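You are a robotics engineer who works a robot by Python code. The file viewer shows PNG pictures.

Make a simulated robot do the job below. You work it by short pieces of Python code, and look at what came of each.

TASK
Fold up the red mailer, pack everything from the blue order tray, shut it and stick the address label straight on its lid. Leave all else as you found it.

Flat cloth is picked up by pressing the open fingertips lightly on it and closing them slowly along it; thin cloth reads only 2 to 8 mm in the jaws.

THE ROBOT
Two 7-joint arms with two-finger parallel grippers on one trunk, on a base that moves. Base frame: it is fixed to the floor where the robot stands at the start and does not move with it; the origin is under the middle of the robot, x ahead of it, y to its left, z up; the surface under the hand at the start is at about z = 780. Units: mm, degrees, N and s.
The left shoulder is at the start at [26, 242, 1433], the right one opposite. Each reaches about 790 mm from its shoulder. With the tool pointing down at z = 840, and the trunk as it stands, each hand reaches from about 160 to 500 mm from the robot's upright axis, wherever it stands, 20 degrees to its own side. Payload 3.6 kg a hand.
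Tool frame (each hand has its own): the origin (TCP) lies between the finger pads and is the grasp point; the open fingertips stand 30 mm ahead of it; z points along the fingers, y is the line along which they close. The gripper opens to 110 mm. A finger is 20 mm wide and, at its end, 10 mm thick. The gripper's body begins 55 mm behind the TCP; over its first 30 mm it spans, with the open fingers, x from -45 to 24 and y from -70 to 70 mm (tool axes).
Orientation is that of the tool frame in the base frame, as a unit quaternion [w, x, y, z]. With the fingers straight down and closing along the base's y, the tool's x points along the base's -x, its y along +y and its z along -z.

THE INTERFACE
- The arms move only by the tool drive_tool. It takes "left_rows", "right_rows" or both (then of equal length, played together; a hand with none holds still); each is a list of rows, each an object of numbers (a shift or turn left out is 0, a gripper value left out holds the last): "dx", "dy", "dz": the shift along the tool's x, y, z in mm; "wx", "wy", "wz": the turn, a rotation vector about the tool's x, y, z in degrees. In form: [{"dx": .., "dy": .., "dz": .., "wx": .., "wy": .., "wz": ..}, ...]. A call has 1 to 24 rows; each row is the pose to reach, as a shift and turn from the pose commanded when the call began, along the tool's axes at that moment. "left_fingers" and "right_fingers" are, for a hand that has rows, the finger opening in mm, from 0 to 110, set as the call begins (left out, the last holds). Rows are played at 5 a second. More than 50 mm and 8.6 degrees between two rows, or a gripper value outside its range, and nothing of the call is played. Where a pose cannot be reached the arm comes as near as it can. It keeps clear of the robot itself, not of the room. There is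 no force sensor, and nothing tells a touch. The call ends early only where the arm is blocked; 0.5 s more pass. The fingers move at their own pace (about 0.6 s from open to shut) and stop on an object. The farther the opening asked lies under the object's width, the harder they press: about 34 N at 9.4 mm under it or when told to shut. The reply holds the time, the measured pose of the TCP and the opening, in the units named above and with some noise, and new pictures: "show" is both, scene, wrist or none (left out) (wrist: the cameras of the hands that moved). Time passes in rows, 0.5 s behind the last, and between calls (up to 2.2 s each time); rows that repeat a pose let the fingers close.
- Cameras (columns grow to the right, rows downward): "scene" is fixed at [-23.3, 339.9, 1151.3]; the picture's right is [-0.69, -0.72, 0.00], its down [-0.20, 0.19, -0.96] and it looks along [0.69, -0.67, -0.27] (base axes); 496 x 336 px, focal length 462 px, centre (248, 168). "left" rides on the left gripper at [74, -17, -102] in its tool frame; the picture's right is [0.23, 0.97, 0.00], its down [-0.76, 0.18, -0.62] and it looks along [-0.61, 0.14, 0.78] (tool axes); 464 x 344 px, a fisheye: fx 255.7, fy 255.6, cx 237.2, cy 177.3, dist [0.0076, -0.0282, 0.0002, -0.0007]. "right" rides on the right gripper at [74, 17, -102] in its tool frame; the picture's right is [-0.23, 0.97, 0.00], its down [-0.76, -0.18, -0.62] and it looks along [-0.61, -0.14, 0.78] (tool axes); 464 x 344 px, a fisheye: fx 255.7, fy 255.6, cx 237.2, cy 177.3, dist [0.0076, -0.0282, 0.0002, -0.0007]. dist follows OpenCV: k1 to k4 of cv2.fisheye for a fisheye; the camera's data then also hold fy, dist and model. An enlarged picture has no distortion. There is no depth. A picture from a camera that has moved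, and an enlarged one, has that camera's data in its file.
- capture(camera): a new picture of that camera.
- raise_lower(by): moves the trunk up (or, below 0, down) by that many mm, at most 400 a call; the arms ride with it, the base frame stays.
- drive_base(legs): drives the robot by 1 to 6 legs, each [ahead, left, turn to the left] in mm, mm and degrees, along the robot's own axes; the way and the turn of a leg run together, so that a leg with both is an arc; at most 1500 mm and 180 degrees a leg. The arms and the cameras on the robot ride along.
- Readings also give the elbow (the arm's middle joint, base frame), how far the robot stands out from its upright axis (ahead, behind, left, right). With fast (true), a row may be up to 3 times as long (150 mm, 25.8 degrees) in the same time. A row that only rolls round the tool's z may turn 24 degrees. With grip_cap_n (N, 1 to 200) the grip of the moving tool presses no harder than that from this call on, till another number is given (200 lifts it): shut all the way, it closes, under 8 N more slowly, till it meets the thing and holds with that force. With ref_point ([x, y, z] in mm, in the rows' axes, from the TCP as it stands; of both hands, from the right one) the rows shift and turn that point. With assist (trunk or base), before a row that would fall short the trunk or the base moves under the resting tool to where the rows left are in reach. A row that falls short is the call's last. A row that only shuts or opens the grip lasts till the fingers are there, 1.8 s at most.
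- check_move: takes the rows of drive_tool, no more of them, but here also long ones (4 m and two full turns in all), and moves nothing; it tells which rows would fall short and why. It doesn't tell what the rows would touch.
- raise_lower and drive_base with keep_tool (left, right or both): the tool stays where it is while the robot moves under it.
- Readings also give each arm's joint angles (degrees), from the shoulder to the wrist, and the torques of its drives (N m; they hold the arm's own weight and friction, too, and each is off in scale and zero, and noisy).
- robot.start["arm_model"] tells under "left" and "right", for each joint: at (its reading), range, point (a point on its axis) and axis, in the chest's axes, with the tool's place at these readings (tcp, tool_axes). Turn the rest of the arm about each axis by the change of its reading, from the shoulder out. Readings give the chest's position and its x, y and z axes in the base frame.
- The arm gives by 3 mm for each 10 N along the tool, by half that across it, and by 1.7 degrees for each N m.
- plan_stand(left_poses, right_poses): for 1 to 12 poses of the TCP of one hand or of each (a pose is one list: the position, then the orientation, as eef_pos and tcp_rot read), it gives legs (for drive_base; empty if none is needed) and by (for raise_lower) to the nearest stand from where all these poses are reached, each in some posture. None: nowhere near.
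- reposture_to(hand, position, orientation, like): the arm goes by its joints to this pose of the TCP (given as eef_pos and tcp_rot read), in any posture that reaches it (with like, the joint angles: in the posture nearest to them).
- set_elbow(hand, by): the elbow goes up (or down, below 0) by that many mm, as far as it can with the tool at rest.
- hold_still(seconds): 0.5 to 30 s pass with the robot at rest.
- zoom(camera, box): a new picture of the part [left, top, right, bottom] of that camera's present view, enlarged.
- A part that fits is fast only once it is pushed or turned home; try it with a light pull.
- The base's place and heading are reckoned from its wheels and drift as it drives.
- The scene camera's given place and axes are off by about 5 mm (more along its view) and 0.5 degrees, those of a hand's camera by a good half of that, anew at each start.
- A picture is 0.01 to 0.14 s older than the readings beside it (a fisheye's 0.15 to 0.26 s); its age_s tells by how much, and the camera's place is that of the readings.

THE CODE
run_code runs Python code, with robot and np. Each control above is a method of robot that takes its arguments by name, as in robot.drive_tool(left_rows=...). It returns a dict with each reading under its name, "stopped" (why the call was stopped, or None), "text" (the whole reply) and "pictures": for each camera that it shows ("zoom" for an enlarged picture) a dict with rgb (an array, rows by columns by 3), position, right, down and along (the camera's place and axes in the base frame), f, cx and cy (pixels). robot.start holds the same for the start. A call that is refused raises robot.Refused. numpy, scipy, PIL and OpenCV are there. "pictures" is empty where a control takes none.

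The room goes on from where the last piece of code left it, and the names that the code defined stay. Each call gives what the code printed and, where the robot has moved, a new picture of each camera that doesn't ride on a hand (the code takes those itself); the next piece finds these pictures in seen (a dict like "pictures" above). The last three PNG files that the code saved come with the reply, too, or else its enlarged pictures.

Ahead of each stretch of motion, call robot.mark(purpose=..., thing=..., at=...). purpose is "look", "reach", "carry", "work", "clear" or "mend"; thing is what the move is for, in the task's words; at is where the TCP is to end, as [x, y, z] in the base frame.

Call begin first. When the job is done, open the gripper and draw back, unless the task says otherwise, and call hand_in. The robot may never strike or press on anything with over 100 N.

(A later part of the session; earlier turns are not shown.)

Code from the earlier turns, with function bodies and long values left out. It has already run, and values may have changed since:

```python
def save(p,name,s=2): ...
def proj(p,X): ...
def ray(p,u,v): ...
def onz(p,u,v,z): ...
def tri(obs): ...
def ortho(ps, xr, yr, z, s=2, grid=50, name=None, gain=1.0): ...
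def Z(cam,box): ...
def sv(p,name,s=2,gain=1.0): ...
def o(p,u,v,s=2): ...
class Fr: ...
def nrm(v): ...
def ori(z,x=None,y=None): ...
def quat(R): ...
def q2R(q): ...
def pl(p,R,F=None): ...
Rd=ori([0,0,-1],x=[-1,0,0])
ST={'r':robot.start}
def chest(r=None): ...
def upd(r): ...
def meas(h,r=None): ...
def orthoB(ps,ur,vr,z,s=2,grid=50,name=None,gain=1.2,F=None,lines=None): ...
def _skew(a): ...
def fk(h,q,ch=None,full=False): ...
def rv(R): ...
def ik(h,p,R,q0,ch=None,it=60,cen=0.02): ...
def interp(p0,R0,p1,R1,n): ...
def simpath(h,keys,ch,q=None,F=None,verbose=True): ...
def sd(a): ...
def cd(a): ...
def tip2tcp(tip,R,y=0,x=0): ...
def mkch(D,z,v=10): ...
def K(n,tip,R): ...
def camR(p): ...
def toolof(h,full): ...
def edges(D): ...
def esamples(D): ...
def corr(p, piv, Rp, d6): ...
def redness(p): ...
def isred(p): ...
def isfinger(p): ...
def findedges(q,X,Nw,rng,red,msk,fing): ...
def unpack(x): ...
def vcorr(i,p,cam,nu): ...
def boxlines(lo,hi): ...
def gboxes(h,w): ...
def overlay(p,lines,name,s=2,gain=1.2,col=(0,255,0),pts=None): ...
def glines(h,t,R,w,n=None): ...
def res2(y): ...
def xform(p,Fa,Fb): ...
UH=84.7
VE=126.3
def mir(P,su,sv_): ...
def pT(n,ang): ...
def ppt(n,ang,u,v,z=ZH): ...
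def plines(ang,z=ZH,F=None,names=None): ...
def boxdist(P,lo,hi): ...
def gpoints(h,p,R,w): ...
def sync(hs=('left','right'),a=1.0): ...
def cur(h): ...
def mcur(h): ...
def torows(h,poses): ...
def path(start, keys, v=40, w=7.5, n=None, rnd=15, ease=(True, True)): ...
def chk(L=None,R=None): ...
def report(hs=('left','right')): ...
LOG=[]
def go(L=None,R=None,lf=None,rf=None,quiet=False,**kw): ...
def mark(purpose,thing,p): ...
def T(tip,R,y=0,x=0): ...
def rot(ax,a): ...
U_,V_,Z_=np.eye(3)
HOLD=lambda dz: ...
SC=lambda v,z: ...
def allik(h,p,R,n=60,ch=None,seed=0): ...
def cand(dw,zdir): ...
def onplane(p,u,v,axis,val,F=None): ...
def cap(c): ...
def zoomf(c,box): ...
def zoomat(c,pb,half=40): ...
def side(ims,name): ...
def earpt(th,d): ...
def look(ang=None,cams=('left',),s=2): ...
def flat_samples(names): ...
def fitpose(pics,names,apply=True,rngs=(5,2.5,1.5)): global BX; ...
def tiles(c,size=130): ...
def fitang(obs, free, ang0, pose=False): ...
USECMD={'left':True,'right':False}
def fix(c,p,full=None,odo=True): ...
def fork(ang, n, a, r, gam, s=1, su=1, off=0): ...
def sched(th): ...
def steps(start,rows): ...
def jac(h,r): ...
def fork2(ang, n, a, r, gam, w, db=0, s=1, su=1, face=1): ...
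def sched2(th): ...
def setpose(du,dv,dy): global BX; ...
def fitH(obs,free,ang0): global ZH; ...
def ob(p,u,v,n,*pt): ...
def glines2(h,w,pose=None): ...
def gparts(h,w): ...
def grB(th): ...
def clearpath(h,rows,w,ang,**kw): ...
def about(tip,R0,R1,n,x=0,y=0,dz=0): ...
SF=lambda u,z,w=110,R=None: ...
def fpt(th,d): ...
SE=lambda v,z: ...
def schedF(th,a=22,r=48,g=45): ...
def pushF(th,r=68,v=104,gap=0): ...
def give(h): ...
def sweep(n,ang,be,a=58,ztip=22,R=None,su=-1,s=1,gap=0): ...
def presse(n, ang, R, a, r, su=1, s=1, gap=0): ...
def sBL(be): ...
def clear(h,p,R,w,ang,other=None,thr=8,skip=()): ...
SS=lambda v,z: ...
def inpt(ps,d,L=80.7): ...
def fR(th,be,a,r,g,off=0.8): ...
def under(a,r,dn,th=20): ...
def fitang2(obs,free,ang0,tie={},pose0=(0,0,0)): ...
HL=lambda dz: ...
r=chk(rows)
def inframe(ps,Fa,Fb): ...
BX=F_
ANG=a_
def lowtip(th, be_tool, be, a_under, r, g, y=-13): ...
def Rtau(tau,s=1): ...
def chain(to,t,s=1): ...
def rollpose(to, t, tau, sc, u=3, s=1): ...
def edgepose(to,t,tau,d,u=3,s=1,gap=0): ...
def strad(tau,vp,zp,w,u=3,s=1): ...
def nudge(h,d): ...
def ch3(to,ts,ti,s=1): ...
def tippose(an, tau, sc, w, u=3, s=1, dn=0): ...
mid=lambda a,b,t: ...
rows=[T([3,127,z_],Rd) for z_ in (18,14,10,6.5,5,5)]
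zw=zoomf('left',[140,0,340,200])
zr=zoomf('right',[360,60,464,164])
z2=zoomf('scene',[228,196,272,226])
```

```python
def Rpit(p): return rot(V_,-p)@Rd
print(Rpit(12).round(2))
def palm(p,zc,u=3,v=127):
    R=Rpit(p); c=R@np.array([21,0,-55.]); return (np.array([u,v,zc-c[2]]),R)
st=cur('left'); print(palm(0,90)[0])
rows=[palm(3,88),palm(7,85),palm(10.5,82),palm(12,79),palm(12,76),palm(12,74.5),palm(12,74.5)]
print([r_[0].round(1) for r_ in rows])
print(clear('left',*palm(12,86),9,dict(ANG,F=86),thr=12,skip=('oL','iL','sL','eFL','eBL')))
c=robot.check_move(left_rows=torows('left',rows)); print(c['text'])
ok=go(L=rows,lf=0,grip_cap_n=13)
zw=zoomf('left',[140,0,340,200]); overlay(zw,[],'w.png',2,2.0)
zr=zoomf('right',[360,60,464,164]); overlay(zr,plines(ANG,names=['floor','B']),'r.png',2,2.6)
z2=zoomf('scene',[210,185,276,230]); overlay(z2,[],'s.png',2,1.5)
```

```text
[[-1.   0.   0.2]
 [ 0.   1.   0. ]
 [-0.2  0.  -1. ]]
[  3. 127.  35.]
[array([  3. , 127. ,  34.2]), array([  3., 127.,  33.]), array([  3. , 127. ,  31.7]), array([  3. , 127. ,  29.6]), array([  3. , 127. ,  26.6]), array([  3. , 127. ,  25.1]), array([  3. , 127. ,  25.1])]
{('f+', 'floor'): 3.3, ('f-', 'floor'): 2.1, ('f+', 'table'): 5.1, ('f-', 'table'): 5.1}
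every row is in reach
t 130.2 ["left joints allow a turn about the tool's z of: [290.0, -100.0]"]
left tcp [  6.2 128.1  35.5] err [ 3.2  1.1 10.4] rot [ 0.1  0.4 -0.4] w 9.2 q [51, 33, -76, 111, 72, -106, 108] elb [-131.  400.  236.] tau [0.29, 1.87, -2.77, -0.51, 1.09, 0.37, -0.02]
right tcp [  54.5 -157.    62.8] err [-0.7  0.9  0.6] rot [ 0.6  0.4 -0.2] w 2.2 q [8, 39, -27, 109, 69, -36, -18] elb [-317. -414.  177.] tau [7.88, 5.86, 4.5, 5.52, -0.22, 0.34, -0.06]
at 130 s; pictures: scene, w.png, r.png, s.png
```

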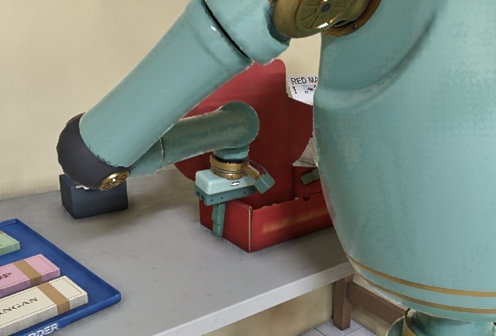

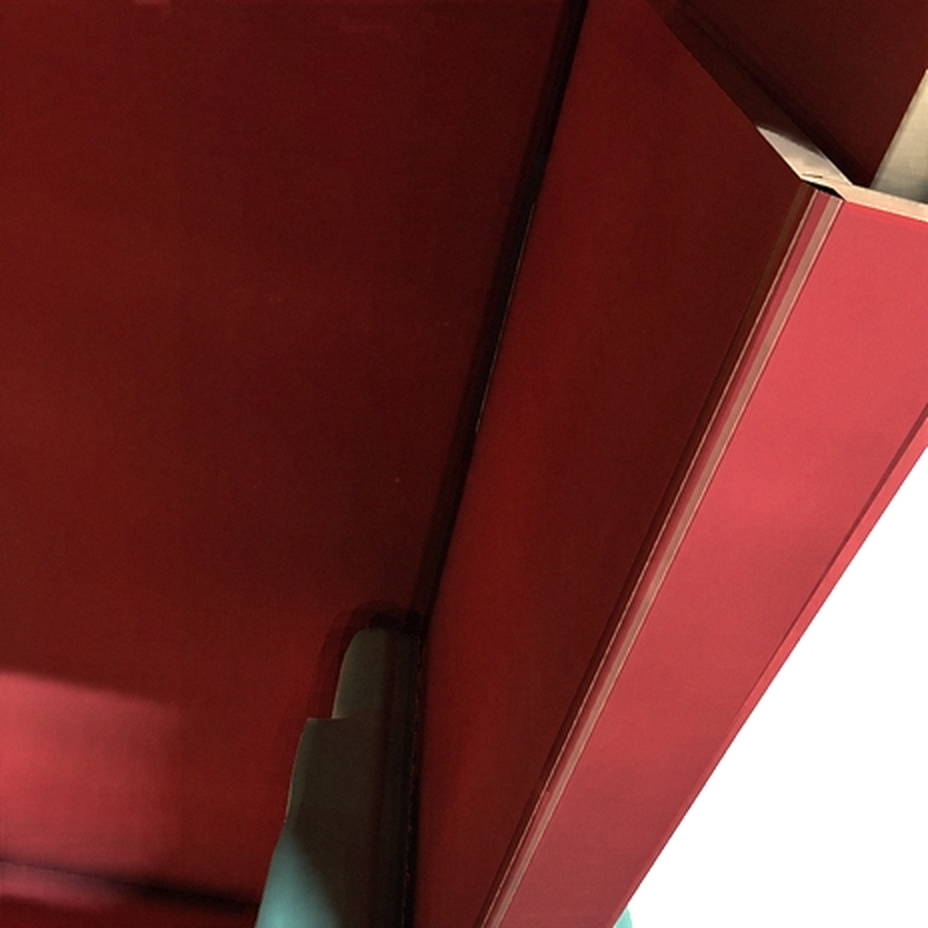

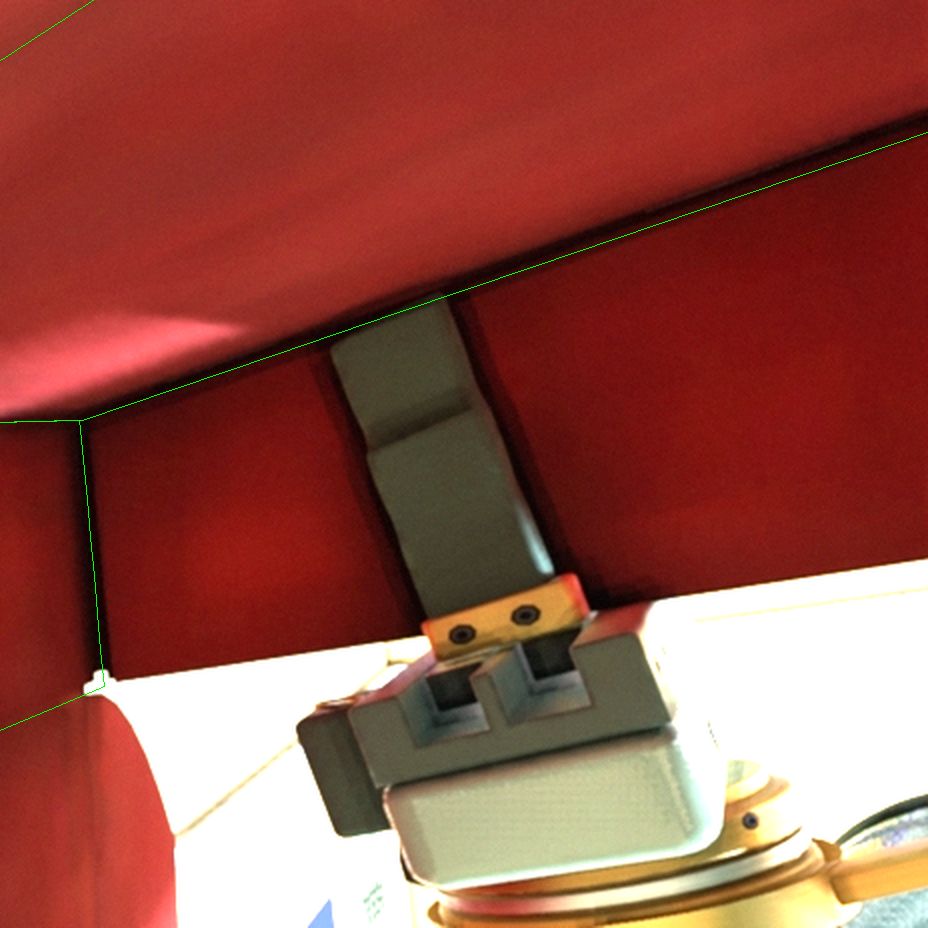

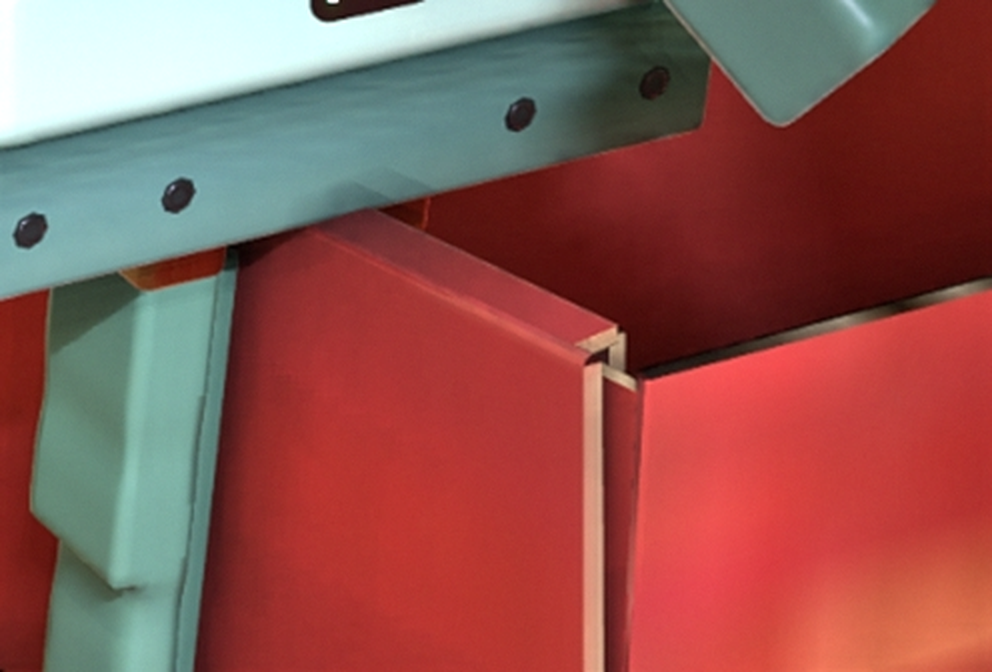

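```python
zw0=zoomf('left',[222,20,282,100]); a=overlay(zw0,[],None,1.6,3.0)
rows=[palm(12,79),palm(11,85),palm(9,91)]
ok=go(L=rows,quiet=True)
rows=[palm(6,97),palm(2,102),palm(0,104)]
ok=go(L=rows,lf=26,grip_cap_n=200)
zw=zoomf('left',[140,0,340,200]); overlay(zw,[],'w.png',2,2.0)
zr=zoomf('right',[360,60,464,164]); overlay(zr,plines(ANG,names=['floor','B']),'r.png',2,2.6)
z2=zoomf('scene',[210,185,276,230]); overlay(z2,[],'s.png',2,1.5)
```

```text
t 132.2 ["left joints allow a turn about the tool's z of: [280.0, -60.0]"]
left tcp [  3.1 127.6  47.4] err [ 0.1  0.6 -1.6] rot [ 0.4 -0.2 -0.1] w 26.6 q [55, 32, -75, 107, 90, -112, 107] elb [-118.  389.  246.] tau [13.59, -0.01, 4.9, 3.17, -0.01, -0.09, -0.01]
right tcp [  54.5 -156.7   62.5] err [-0.6  1.2  0.3] rot [ 0.6  0.3 -0.4] w 2.2 q [8, 39, -27, 109, 69, -36, -18] elb [-317. -412.  179.] tau [7.49, 4.99, 3.87, 5.74, -0.2, 0.32, -0.05]
at 132 s; pictures: scene, w.png, r.png, s.png
```

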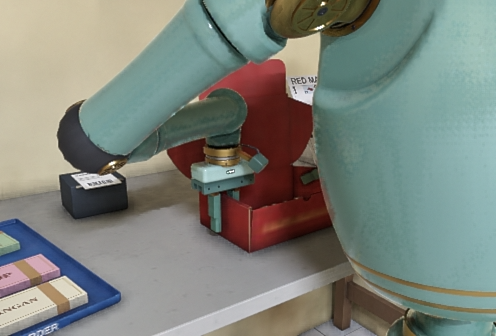

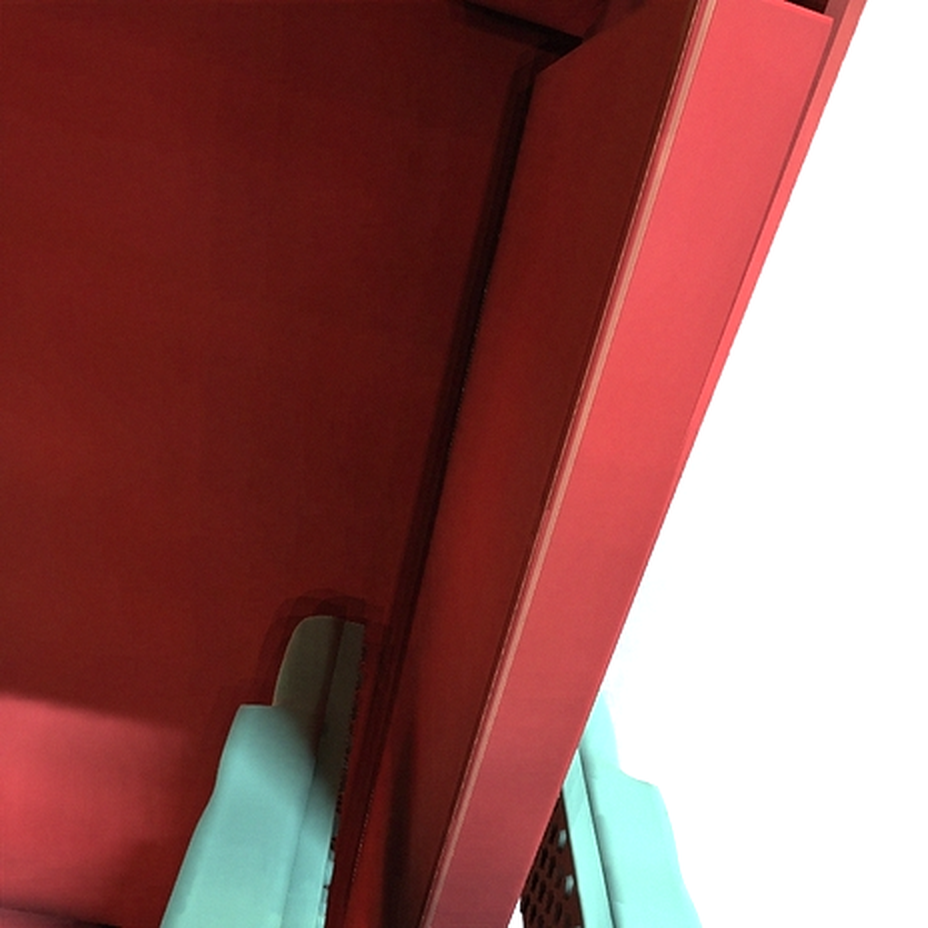

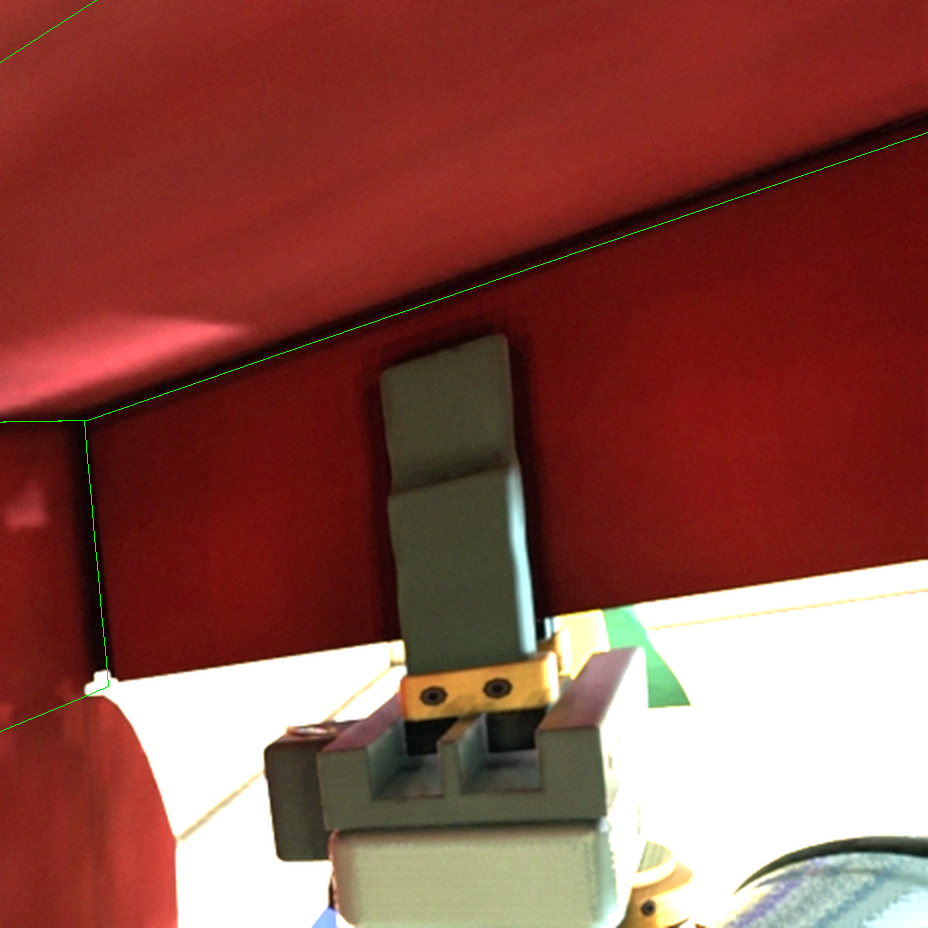

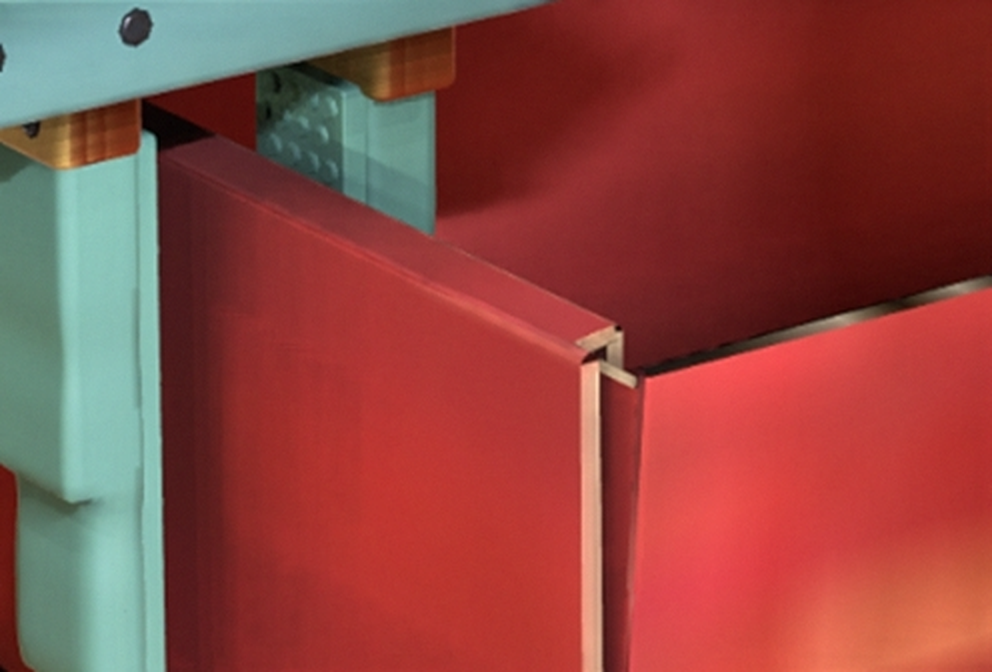

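```python
USECMD['left']=False
zw=zoomf('left',[215,25,275,105]); a=overlay(zw,[],None,1.8,3.2)
zw1=zoomf('left',[195,130,255,200]); b=overlay(zw1,[],None,1.8,3.6)
side([a,b],'w.png')
zr=zoomf('right',[420,62,464,92]); a=overlay(zr,[],None,1.6,3.5)
zr=zoomf('right',[368,85,412,115]); b=overlay(zr,[],None,1.6,3.5)
side([a,b],'r.png')
z=zoomf('scene',[150,50,330,262]); overlay(z,plines(ANG),'s.png',2.4,1.3); print(z['rgb'].shape)
```

```text
(336, 496, 3)
at 132 s; pictures: w.png, r.png, s.png
```

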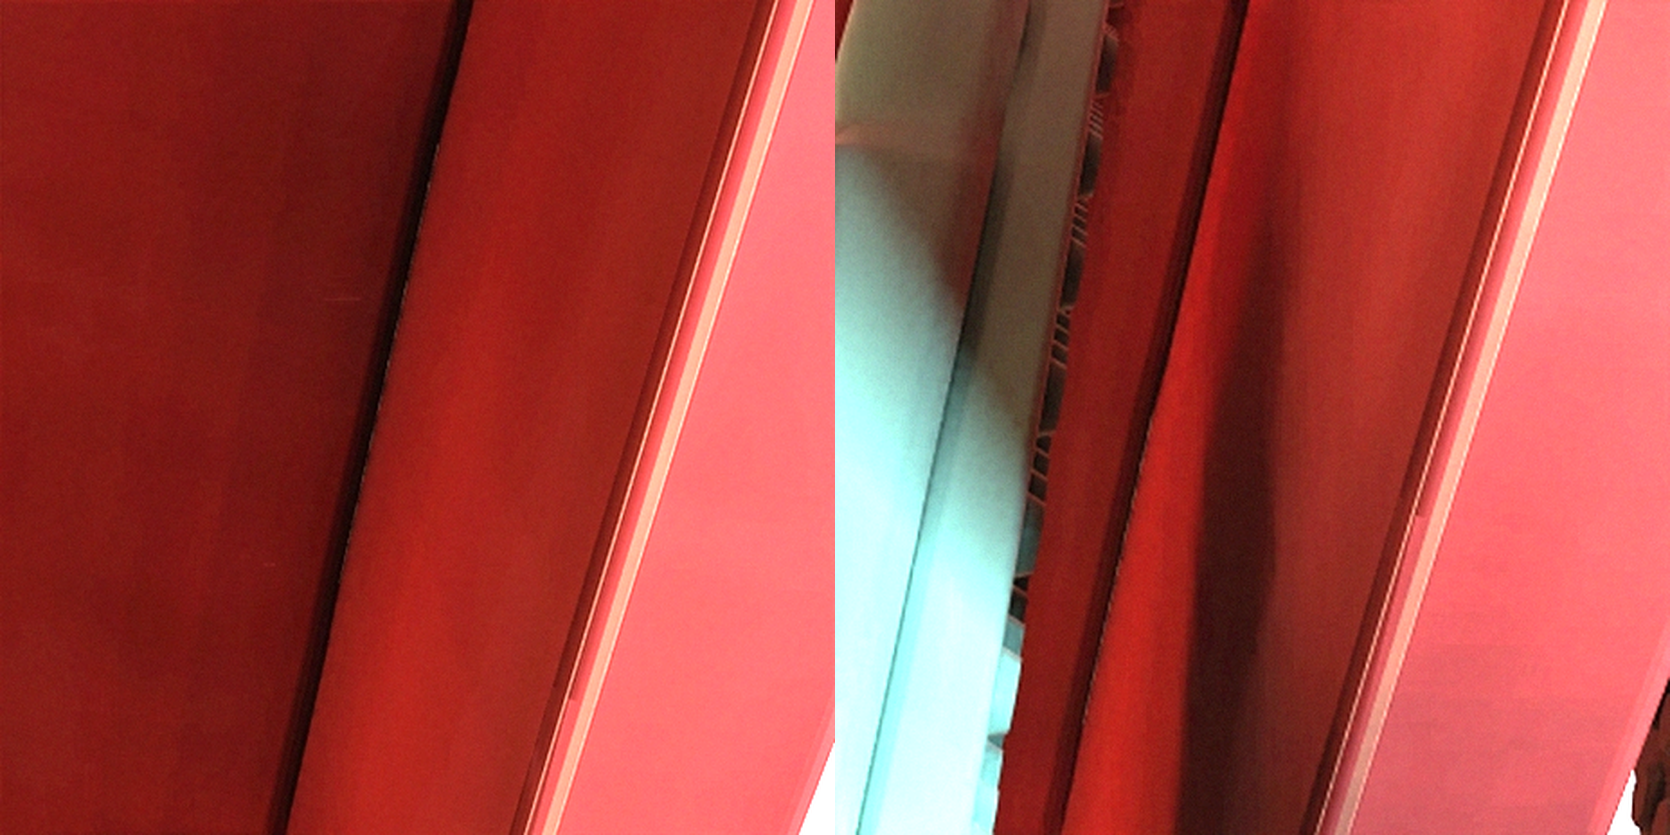

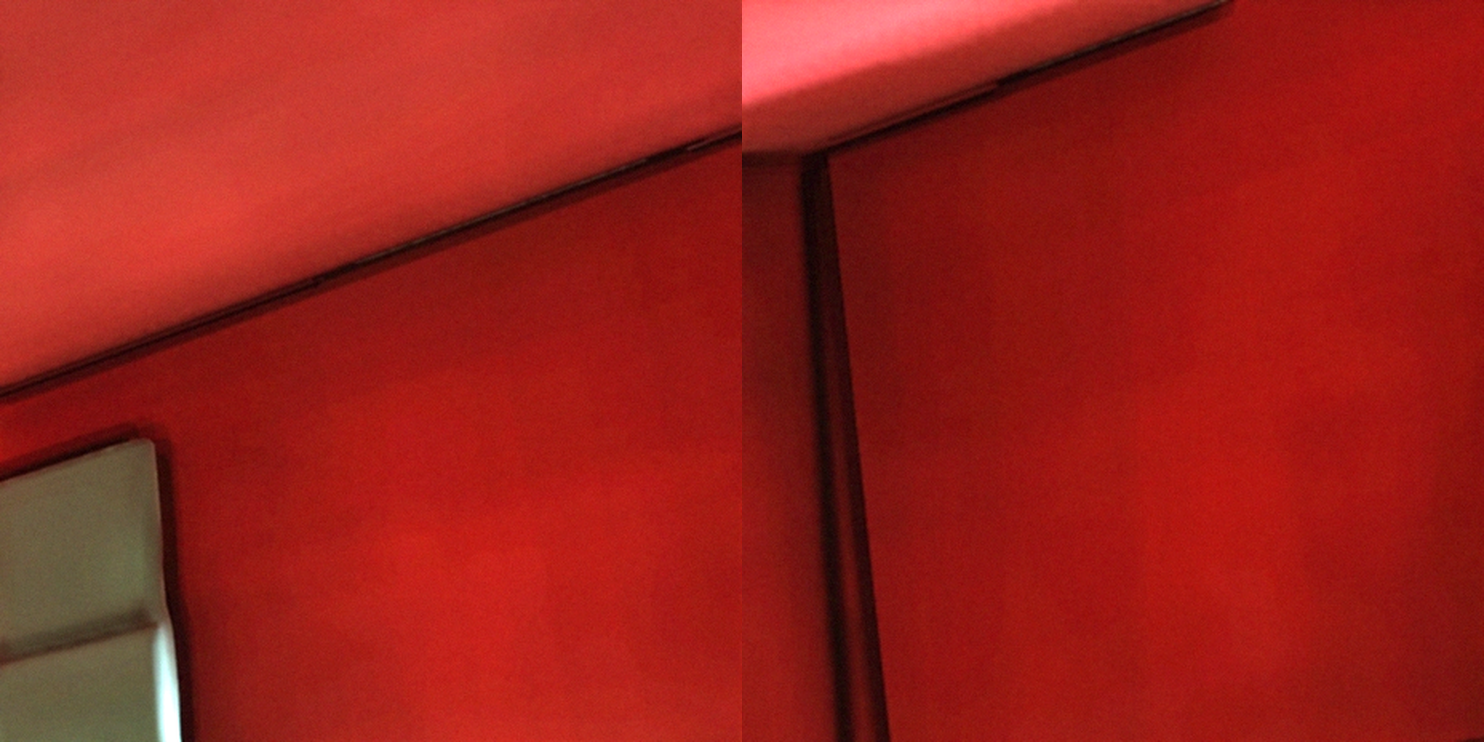

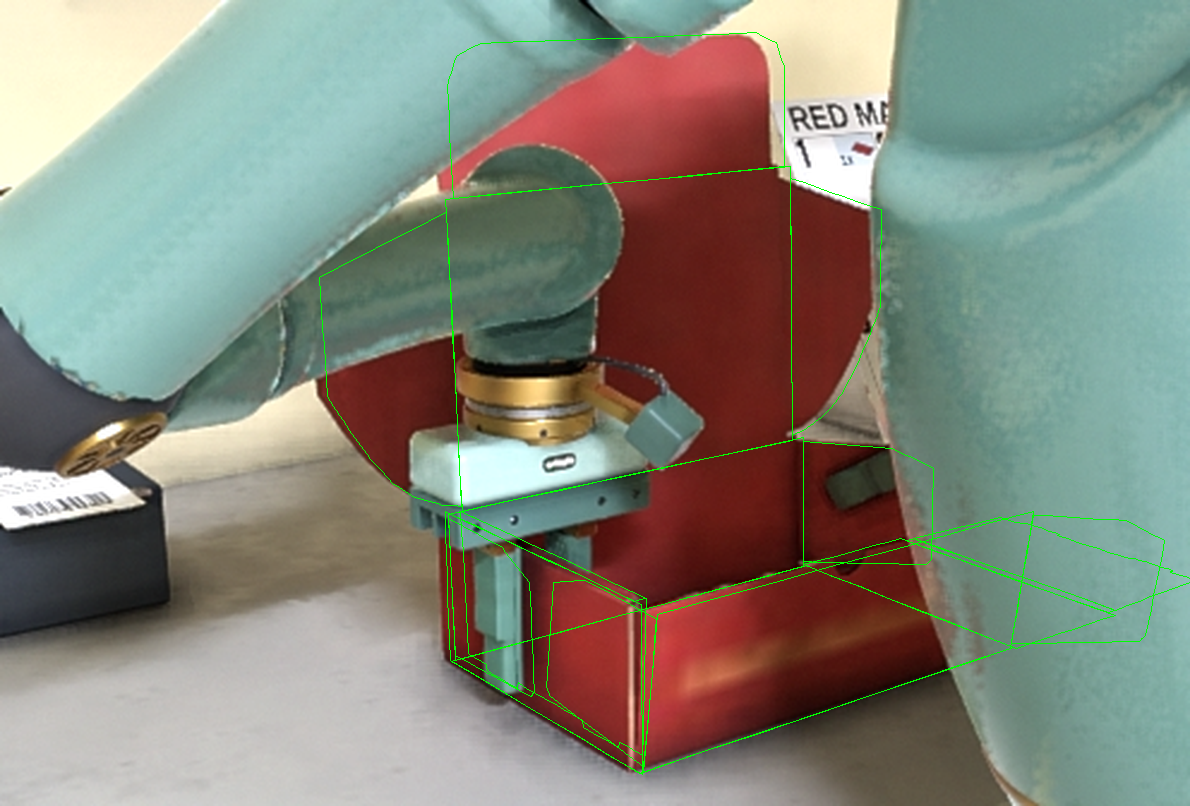

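```python
ANG.update(F=86,eFL=90,eBL=90,sL=81,iL=99,oL=90)
z=zoomf('scene',[180,165,320,260]); overlay(z,plines(ANG,names=['floor','F','B','oL','eBR']),'s.png',2,1.3)
zw=cap('left'); overlay(zw,plines(ANG),'w.png',2,1.6)
zr=cap('right'); overlay(zr,plines(ANG),'r.png',2,1.8)
```

```text
at 132 s; pictures: s.png, w.png, r.png
```

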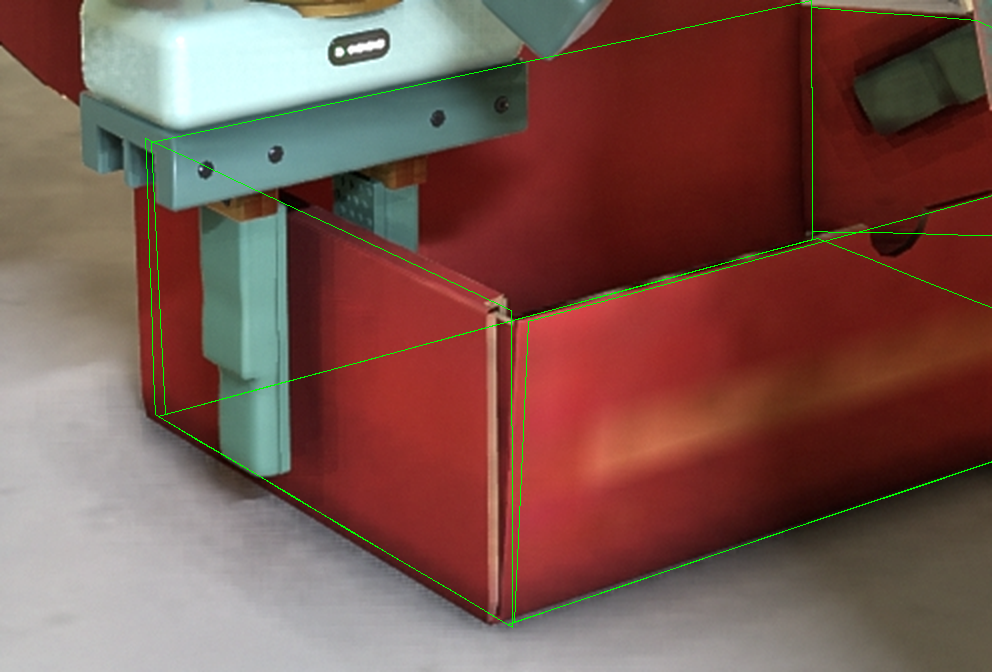

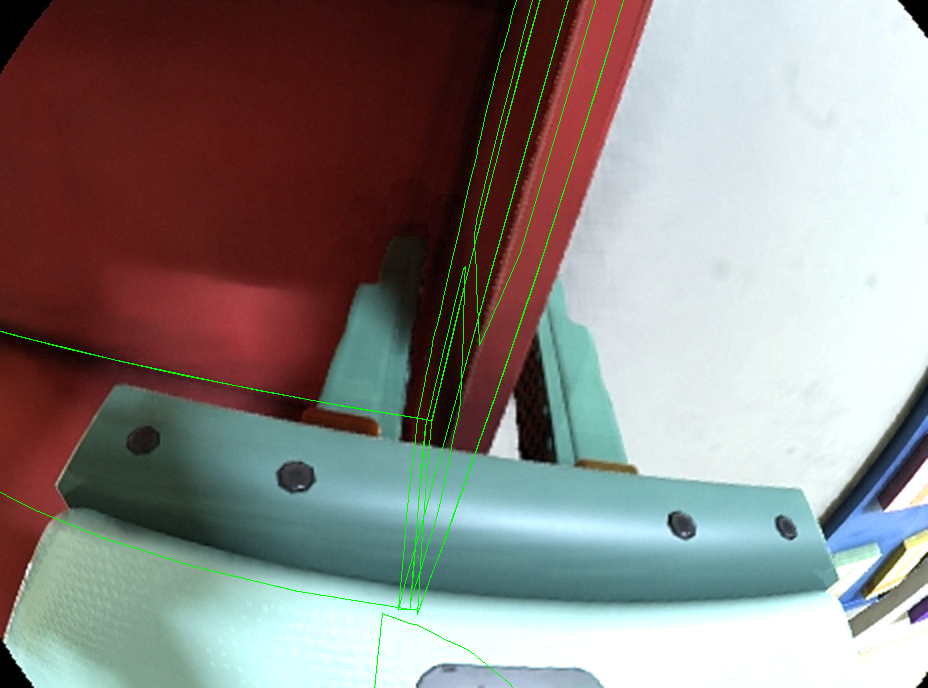

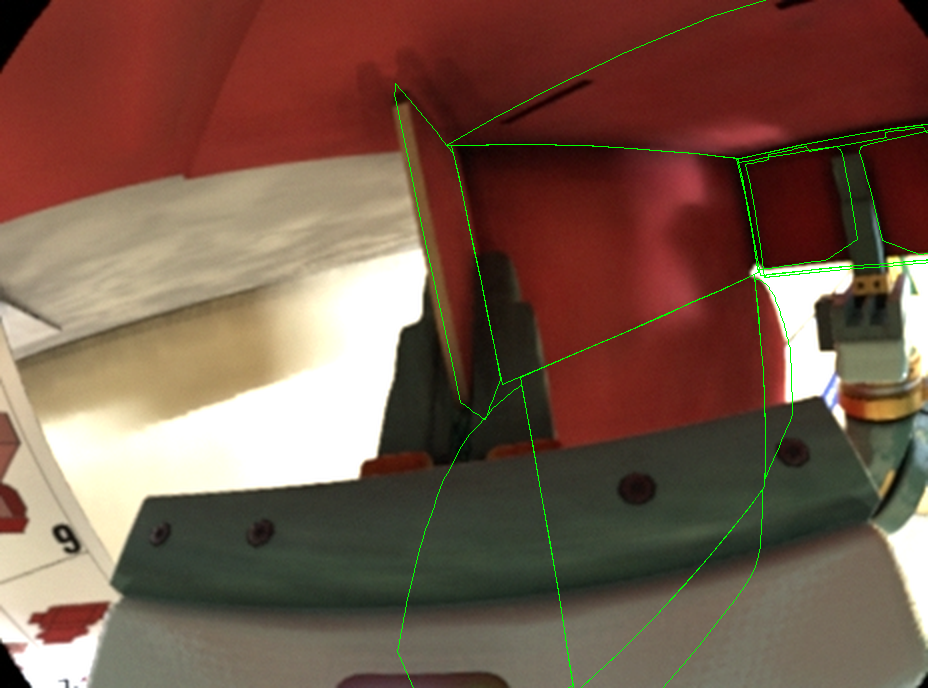

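```python
obs=[ob(z,492,622,'oL',-86.7,128.6,1.5),ob(z,492,313,'oL',-86.7,213.2,1.5),ob(z,151,414,'oL',86.7,128.6,1.0),ob(z,514,322,'F',-167.3,126.3,1.5),
 ob(zr,503,124,'floor',61.8,-121.9,2.5),ob(zr,590,81,'floor',27.5,-121.9,2.5),ob(zr,778,7,'floor',-27.5,-121.9,2.5),ob(zr,187,177,'oR',86.7,-213.2,2),ob(zr,752,268,'B',167.3,126.3,1.5)]
a1,F1=fitang2(obs,['F','B'],ANG)
print(inframe(cur('left'),BX,F1),inframe(mcur('left'),BX,F1)[0])
BX0=BX; BX=F1; ANG.update(a1)
look(ANG,('left','right'))
print(inframe(cur('right'),BX,BX)[0], fR(ANG['B'],45,18,46,27)[0])
```

```text
{'F': 84.8, 'B': 88.0, 'du': 2.9, 'dv': 1.3, 'dyaw': -0.7} res [0.8 1.4 1.9 0.3 1.  1.  1.6 1.4 4. ]
(array([ -1.4, 125.7,  49. ]), array([[-1., -0.,  0.],
       [-0.,  1.,  0.],
       [ 0.,  0., -1.]])) [ -1.3 126.3  47.4]
[  54.2 -158.6   62.2] [  55.2 -157.9   62.2]
at 132 s; pictures: w.png
```

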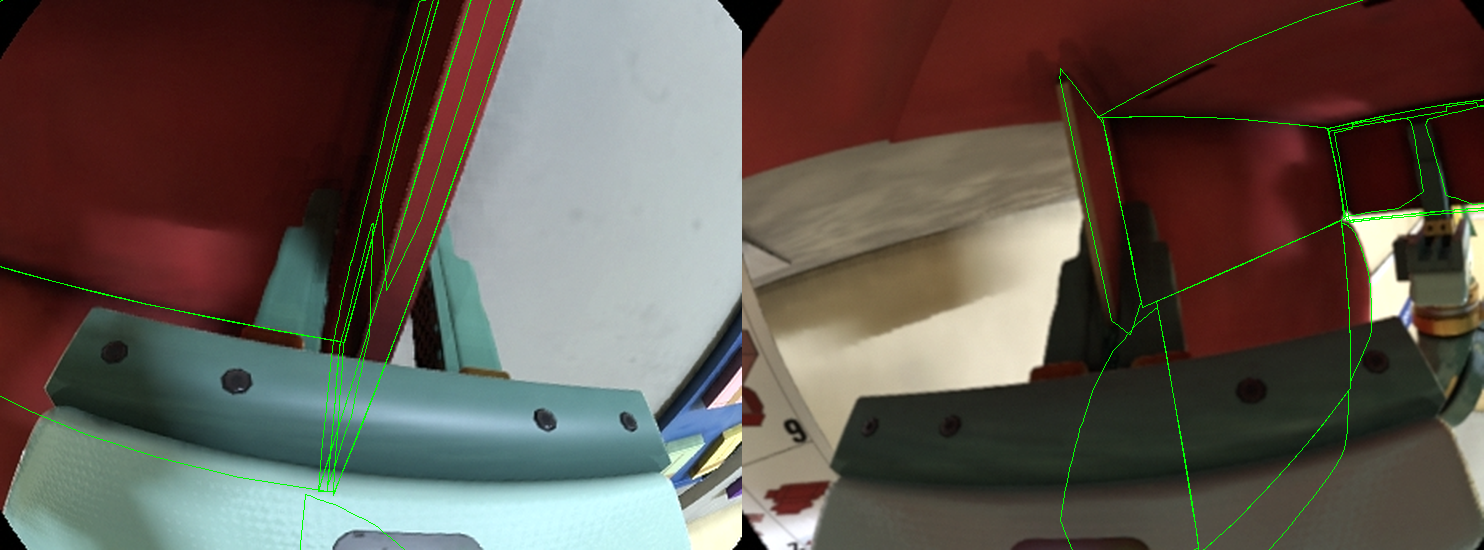

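```python
def fpts(w,sg):
    # outline of one finger (sg=+1: +y finger)
    return np.array([(x*xx,sg*(w/2+yy),z) for x in (1,-1) for (xx,yy,z) in ((10,0,29.5),(10,7,29),(7,10,28),(10,0,0),(10,10,3),(8,15,0),(10,0,-28),(8,15,-28))],float)
def pushf(n,ang,R,a,r,G,su=1,s=1,gap=0):
    Rp,tp=pT(n,ang); nn=Rp@Z_; c=Rp@np.array([su*(UH+r),s*(VE+a),0.1-gap])+tp
    Gt=G[G[:,2]>20]; m=Gt.mean(0); m[2]=30; p=c-R@m
    d=((Gt@R.T+p-c)@nn).max(); return (p-nn*d,R)
Bq=86
def fRb(be,a,r,g,off): return fork(dict(ANG,B=Bq,eBR=be),'eBR',a,r,g,s=-1,off=off)
R90=fRb(90,55,48,63,24.4)[1]; print(R90.round(2))
G=fpts(50,-1)
k1=[fRb(45,34,48,45,12),fRb(52,50,48,61,22),fRb(70,55,48,63,24.4),fRb(90,55,48,63,24.4)]
bes=[105,120,135,150,162,172.5]
k2=[pushf('eBR',dict(ANG,B=Bq,eBR=be),R90,55,48,G,s=-1) for be in bes]
oth=('left',*cur('left'),10)
for kk,be in zip(k1+k2,[33,48,70,90]+bes): print(be,kk[0].round(1),clear('right',*kk,50,dict(ANG,B=Bq,eBR=be),other=oth,thr=10))
st=cur('right'); rows=path(st,k1,v=25,w=7.5,rnd=12); print(len(rows)); clearpath('right',rows,50,dict(ANG,B=Bq),other=oth,thr=10,skip=('eBR',))
_=simpath('right',[(str(i),*kk) for i,kk in enumerate(k1+k2)],chest())
```

```text
[[-0.9 -0.   0.4]
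 [-0.   1.   0. ]
 [-0.4  0.  -0.9]]
33 [  42.7 -157.4   73.8] {('f-', 'eBR'): -2.0}
48 [  26.1 -149.3   80. ] {('f-', 'eBR'): -2.4}
70 [  17.5 -127.6   81.1] {('f-', 'eBR'): -0.1}
90 [  21.5 -102.7   80.8] {('f-', 'eBR'): -0.1}
105 [ 21.  -90.2  80.9] {('f-', 'eBR'): 0.4}
120 [ 23.5 -77.4  80.7] {('f-', 'eBR'): 0.9}
135 [ 29.4 -64.9  80.3] {('f-', 'eBR'): 1.2}
150 [ 38.7 -53.9  79.6] {('f-', 'eBR'): 0.6}
162 [ 48.5 -46.9  78.9] {('f-', 'eBR'): 1.1}
172.5 [ 58.5 -42.5  78.2] {('f+', 'B'): 7.5, ('f-', 'B'): 7.5, ('f-', 'eBR'): 0.9}
12
0            err   0.0 [ 16.  39. -30. 116.  65. -68.  12.] elbow [-278. -419.  187.] wrist [ -43. -252.  215.]
1            err   0.0 [ 26.  37. -39. 119.  69. -96.  40.] elbow [-237. -404.  191.] wrist [ -35. -206.  251.]
2            err   0.0 [  28.   31.  -45.  121.   62. -109.   69.] elbow [-224. -376.  179.] wrist [ -51. -157.  256.]
3            err   0.0 [  31.   23.  -50.  117.   59. -124.   98.] elbow [-205. -333.  168.] wrist [ -53. -103.  256.]
4            err   0.0 [  35.   23.  -55.  116.   60. -123.  102.] elbow [-189. -333.  177.] wrist [-53. -90. 256.]
5            err   0.0 [  39.   23.  -60.  115.   62. -122.  105.] elbow [-172. -331.  187.] wrist [-51. -77. 256.]
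6            err   0.0 [  43.   22.  -64.  112.   63. -120.  108.] elbow [-156. -326.  197.] wrist [-45. -65. 255.]
7            err   0.0 [  47.   21.  -67.  109.   63. -118.  109.] elbow [-140. -319.  207.] wrist [-35. -54. 255.]
8            err   0.0 [  50.   20.  -70.  106.   64. -115.  109.] elbow [-128. -315.  217.] wrist [-26. -47. 254.]
9            err   0.0 [  53.   19.  -72.  104.   64. -113.  108.] elbow [-119. -311.  225.] wrist [-16. -42. 253.]
at 132 s; pictures: none, as the robot has not moved
```

```python
Lh=lambda z_: T([-1,125.5,z_],Rd)
Lr=[Lh(19)]*3+[Lh(16),Lh(13.5)]
c=chk(Lr,rows)
mark('work','back right ear of the red mailer',k2[-1][0])
ok=go(L=Lr,R=rows,lf=0,rf=50,grip_cap_n=30)
ANG.update(B=Bq,eBR=90)
zr=cap('right'); overlay(zr,plines(ANG),'r.png',2,1.6)
z=zoomf('scene',[150,100,330,262]); overlay(z,plines(ANG),'s.png',2,1.3)
```

```text
every row is in reach
t 135.6 ["left joints allow a turn about the tool's z of: [270.0, -60.0]", "right joints allow a turn about the tool's z of: [80.0, -310.0]"]
left tcp [ -1.3 126.6  46.9] err [-0.3  1.1  3.4] rot [ 0.2 -0.2 -0.3] w 9.1 q [55, 32, -75, 106, 90, -111, 106] elb [-125.  386.  246.] tau [9.25, 0.55, 3.0, 1.53, -0.44, 0.33, 0.07]
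right tcp [  20.6 -102.    81.2] err [-0.8  0.7  0.4] rot [ 0.3 -0.3 -0.1] w 50.1 q [25, 17, -42, 118, 54, -127, 91] elb [-228. -309.  148.] tau [10.71, -0.98, 2.34, 5.76, -0.27, 0.13, 0.04]
at 136 s; pictures: scene, r.png, s.png
```

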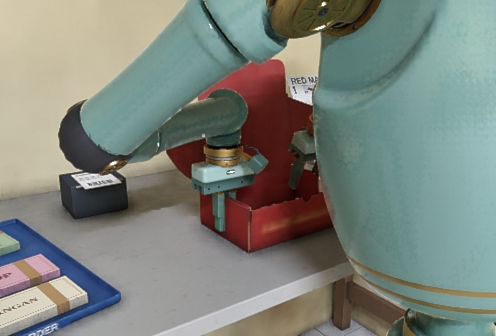

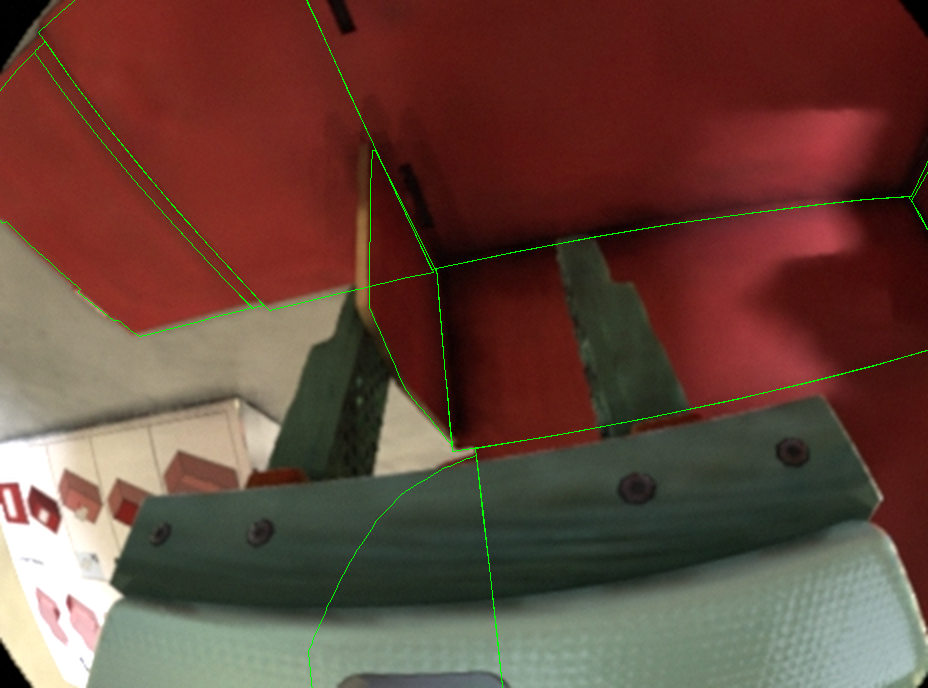

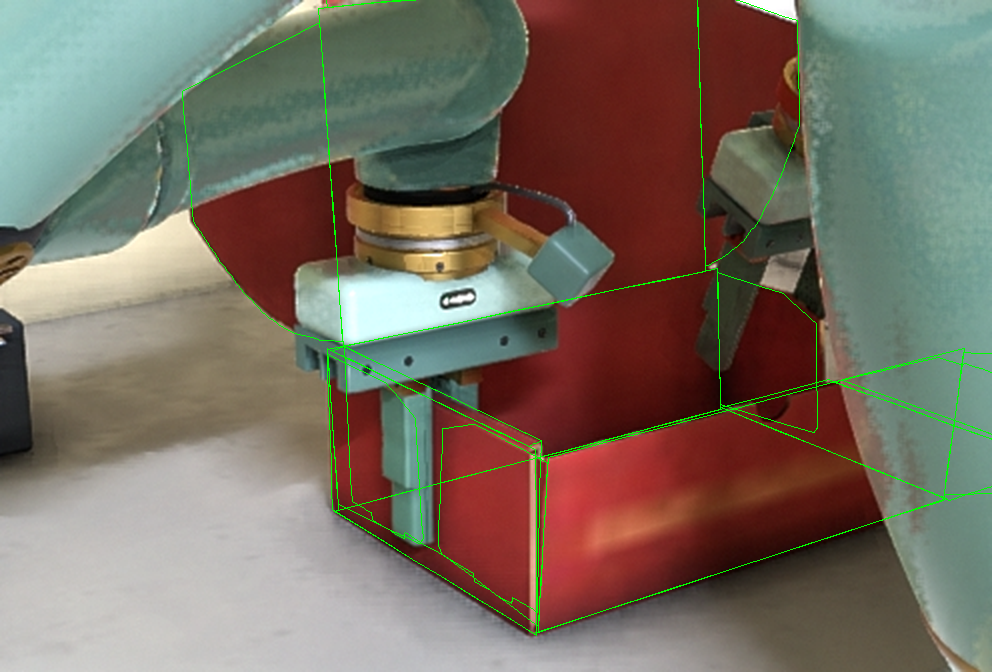

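```python
st=cur('right')
rowsa=path(st,k2,v=20,w=7.5,rnd=8)
e=k2[-1]
Rq=rot(V_,-8)@Rd
hov=T([-128,-168,104],Rq)
out=[(e[0]+[-16,-3,16],R90),(e[0]+[-42,-12,52],R90),T([-40,-105,106],rot(V_,-16)@Rd),hov]
rowsb=path(e,out,v=40,w=7.5,rnd=20); print(len(rowsa),len(rowsb))
clearpath('right',rowsb,50,dict(ANG,eBR=89),other=oth,thr=10)
chk(R=rowsa+rowsb)
ok=go(R=rowsa)
zr=cap('right'); overlay(zr,plines(dict(ANG,eBR=172.5)),'r.png',2,1.8)
```

```text
6 9
right hand would fall short: row 14, 15 (row 14: joint 4 at its end (1 is at the shoulder); short by 19.0 mm and 1.0 degrees; the last pose is in reach with the trunk moved by 50.0 mm; with assist the robot looks for a place from which the rows are in reach)
t 137.1 ["right joints allow a turn about the tool's z of: [70.0, -290.0]"]
left tcp [  0.1 126.3  46.3] err [1.1 0.8 2.8] rot [ 0.1 -0.3  0. ] w 9.2 q [55, 32, -75, 106, 90, -111, 106] elb [-120.  388.  248.] tau [8.88, 0.5, 2.46, 1.05, 0.54, -0.02, -0.13]
right tcp [ 58.7 -43.5  78.6] err [ 0.2 -1.   0.4] rot [ 0.4 -0.2 -0.2] w 50.0 q [32, 7, -46, 104, 50, -124, 90] elb [-193. -252.  157.] tau [12.38, -2.21, 2.82, 6.27, -0.55, 0.01, 0.0]
at 137 s; pictures: scene, r.png
```

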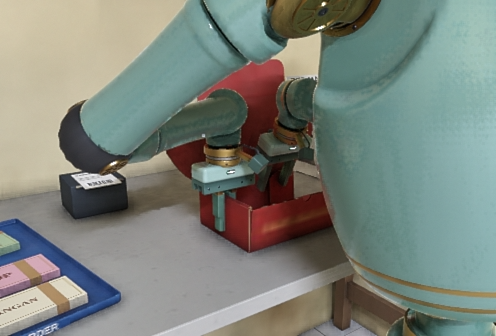

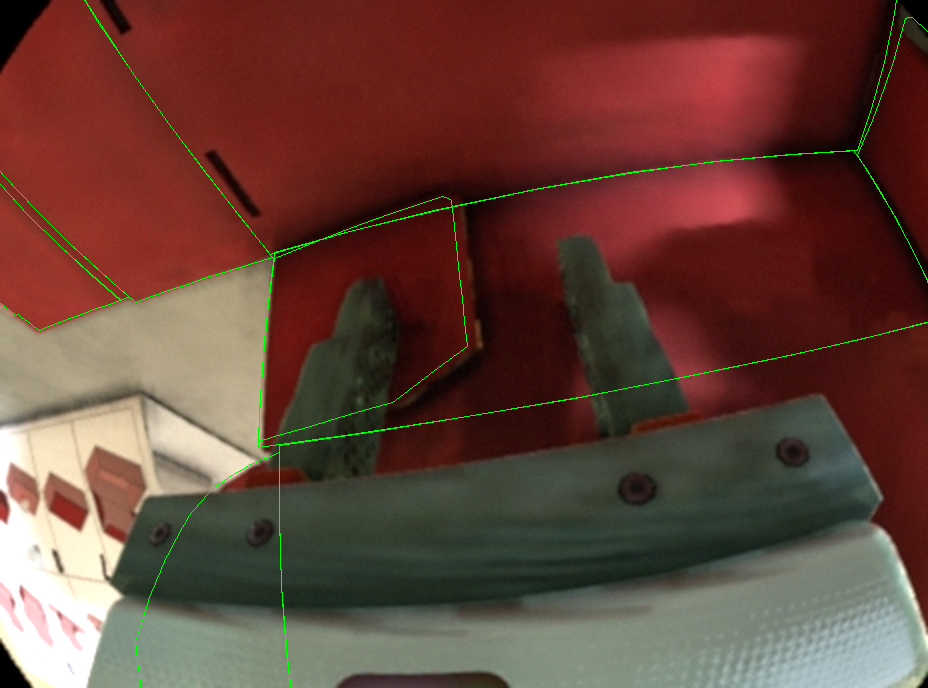

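```python
Rq=rot(V_,10)@Rd
hov=T([-134,-166,92],Rq)
out=[(e[0]+[-16,-3,16],R90),T([22,-62,100],rot(V_,-15)@Rd),T([-50,-115,104],rot(V_,0)@Rd),hov]
rowsb=path(e,out,v=40,w=7.5,rnd=20); print(len(rowsb))
clearpath('right',rowsb[:4],40,dict(ANG,eBR=89),other=oth,thr=10); print('-'); clearpath('right',rowsb[4:],0,dict(ANG,eBR=89),other=oth,thr=10)
c=chk(R=rowsb)
if 'every row' in c['text']:
    mark('reach','front right ear of the red mailer',hov[0])
    ok=go(R=rowsb,rf=0)
    ANG.update(eBR=89)
    zr=cap('right'); overlay(zr,plines(ANG),'r.png',2,1.5)
```

```text
9
-
every row is in reach
t 139.5 ["right joints allow a turn about the tool's z of: [50.0, -320.0]"]
left tcp [  0.3 126.2  46.2] err [1.3 0.7 2.7] rot [ 0.1 -0.3 -0.1] w 9.1 q [55, 32, -75, 106, 90, -111, 106] elb [-120.  388.  248.] tau [9.0, 0.34, 2.65, 1.6, -0.16, 0.06, 0.08]
right tcp [-130.4 -165.6  123.1] err [-1.6  0.4  1.6] rot [ 0.5 -0.1 -0.3] w 0.0 q [44, 45, -61, 136, 118, -136, 130] elb [-187. -437.  249.] tau [9.85, 3.19, 4.26, 3.53, 0.25, -0.05, 0.13]
at 139 s; pictures: scene, r.png
```

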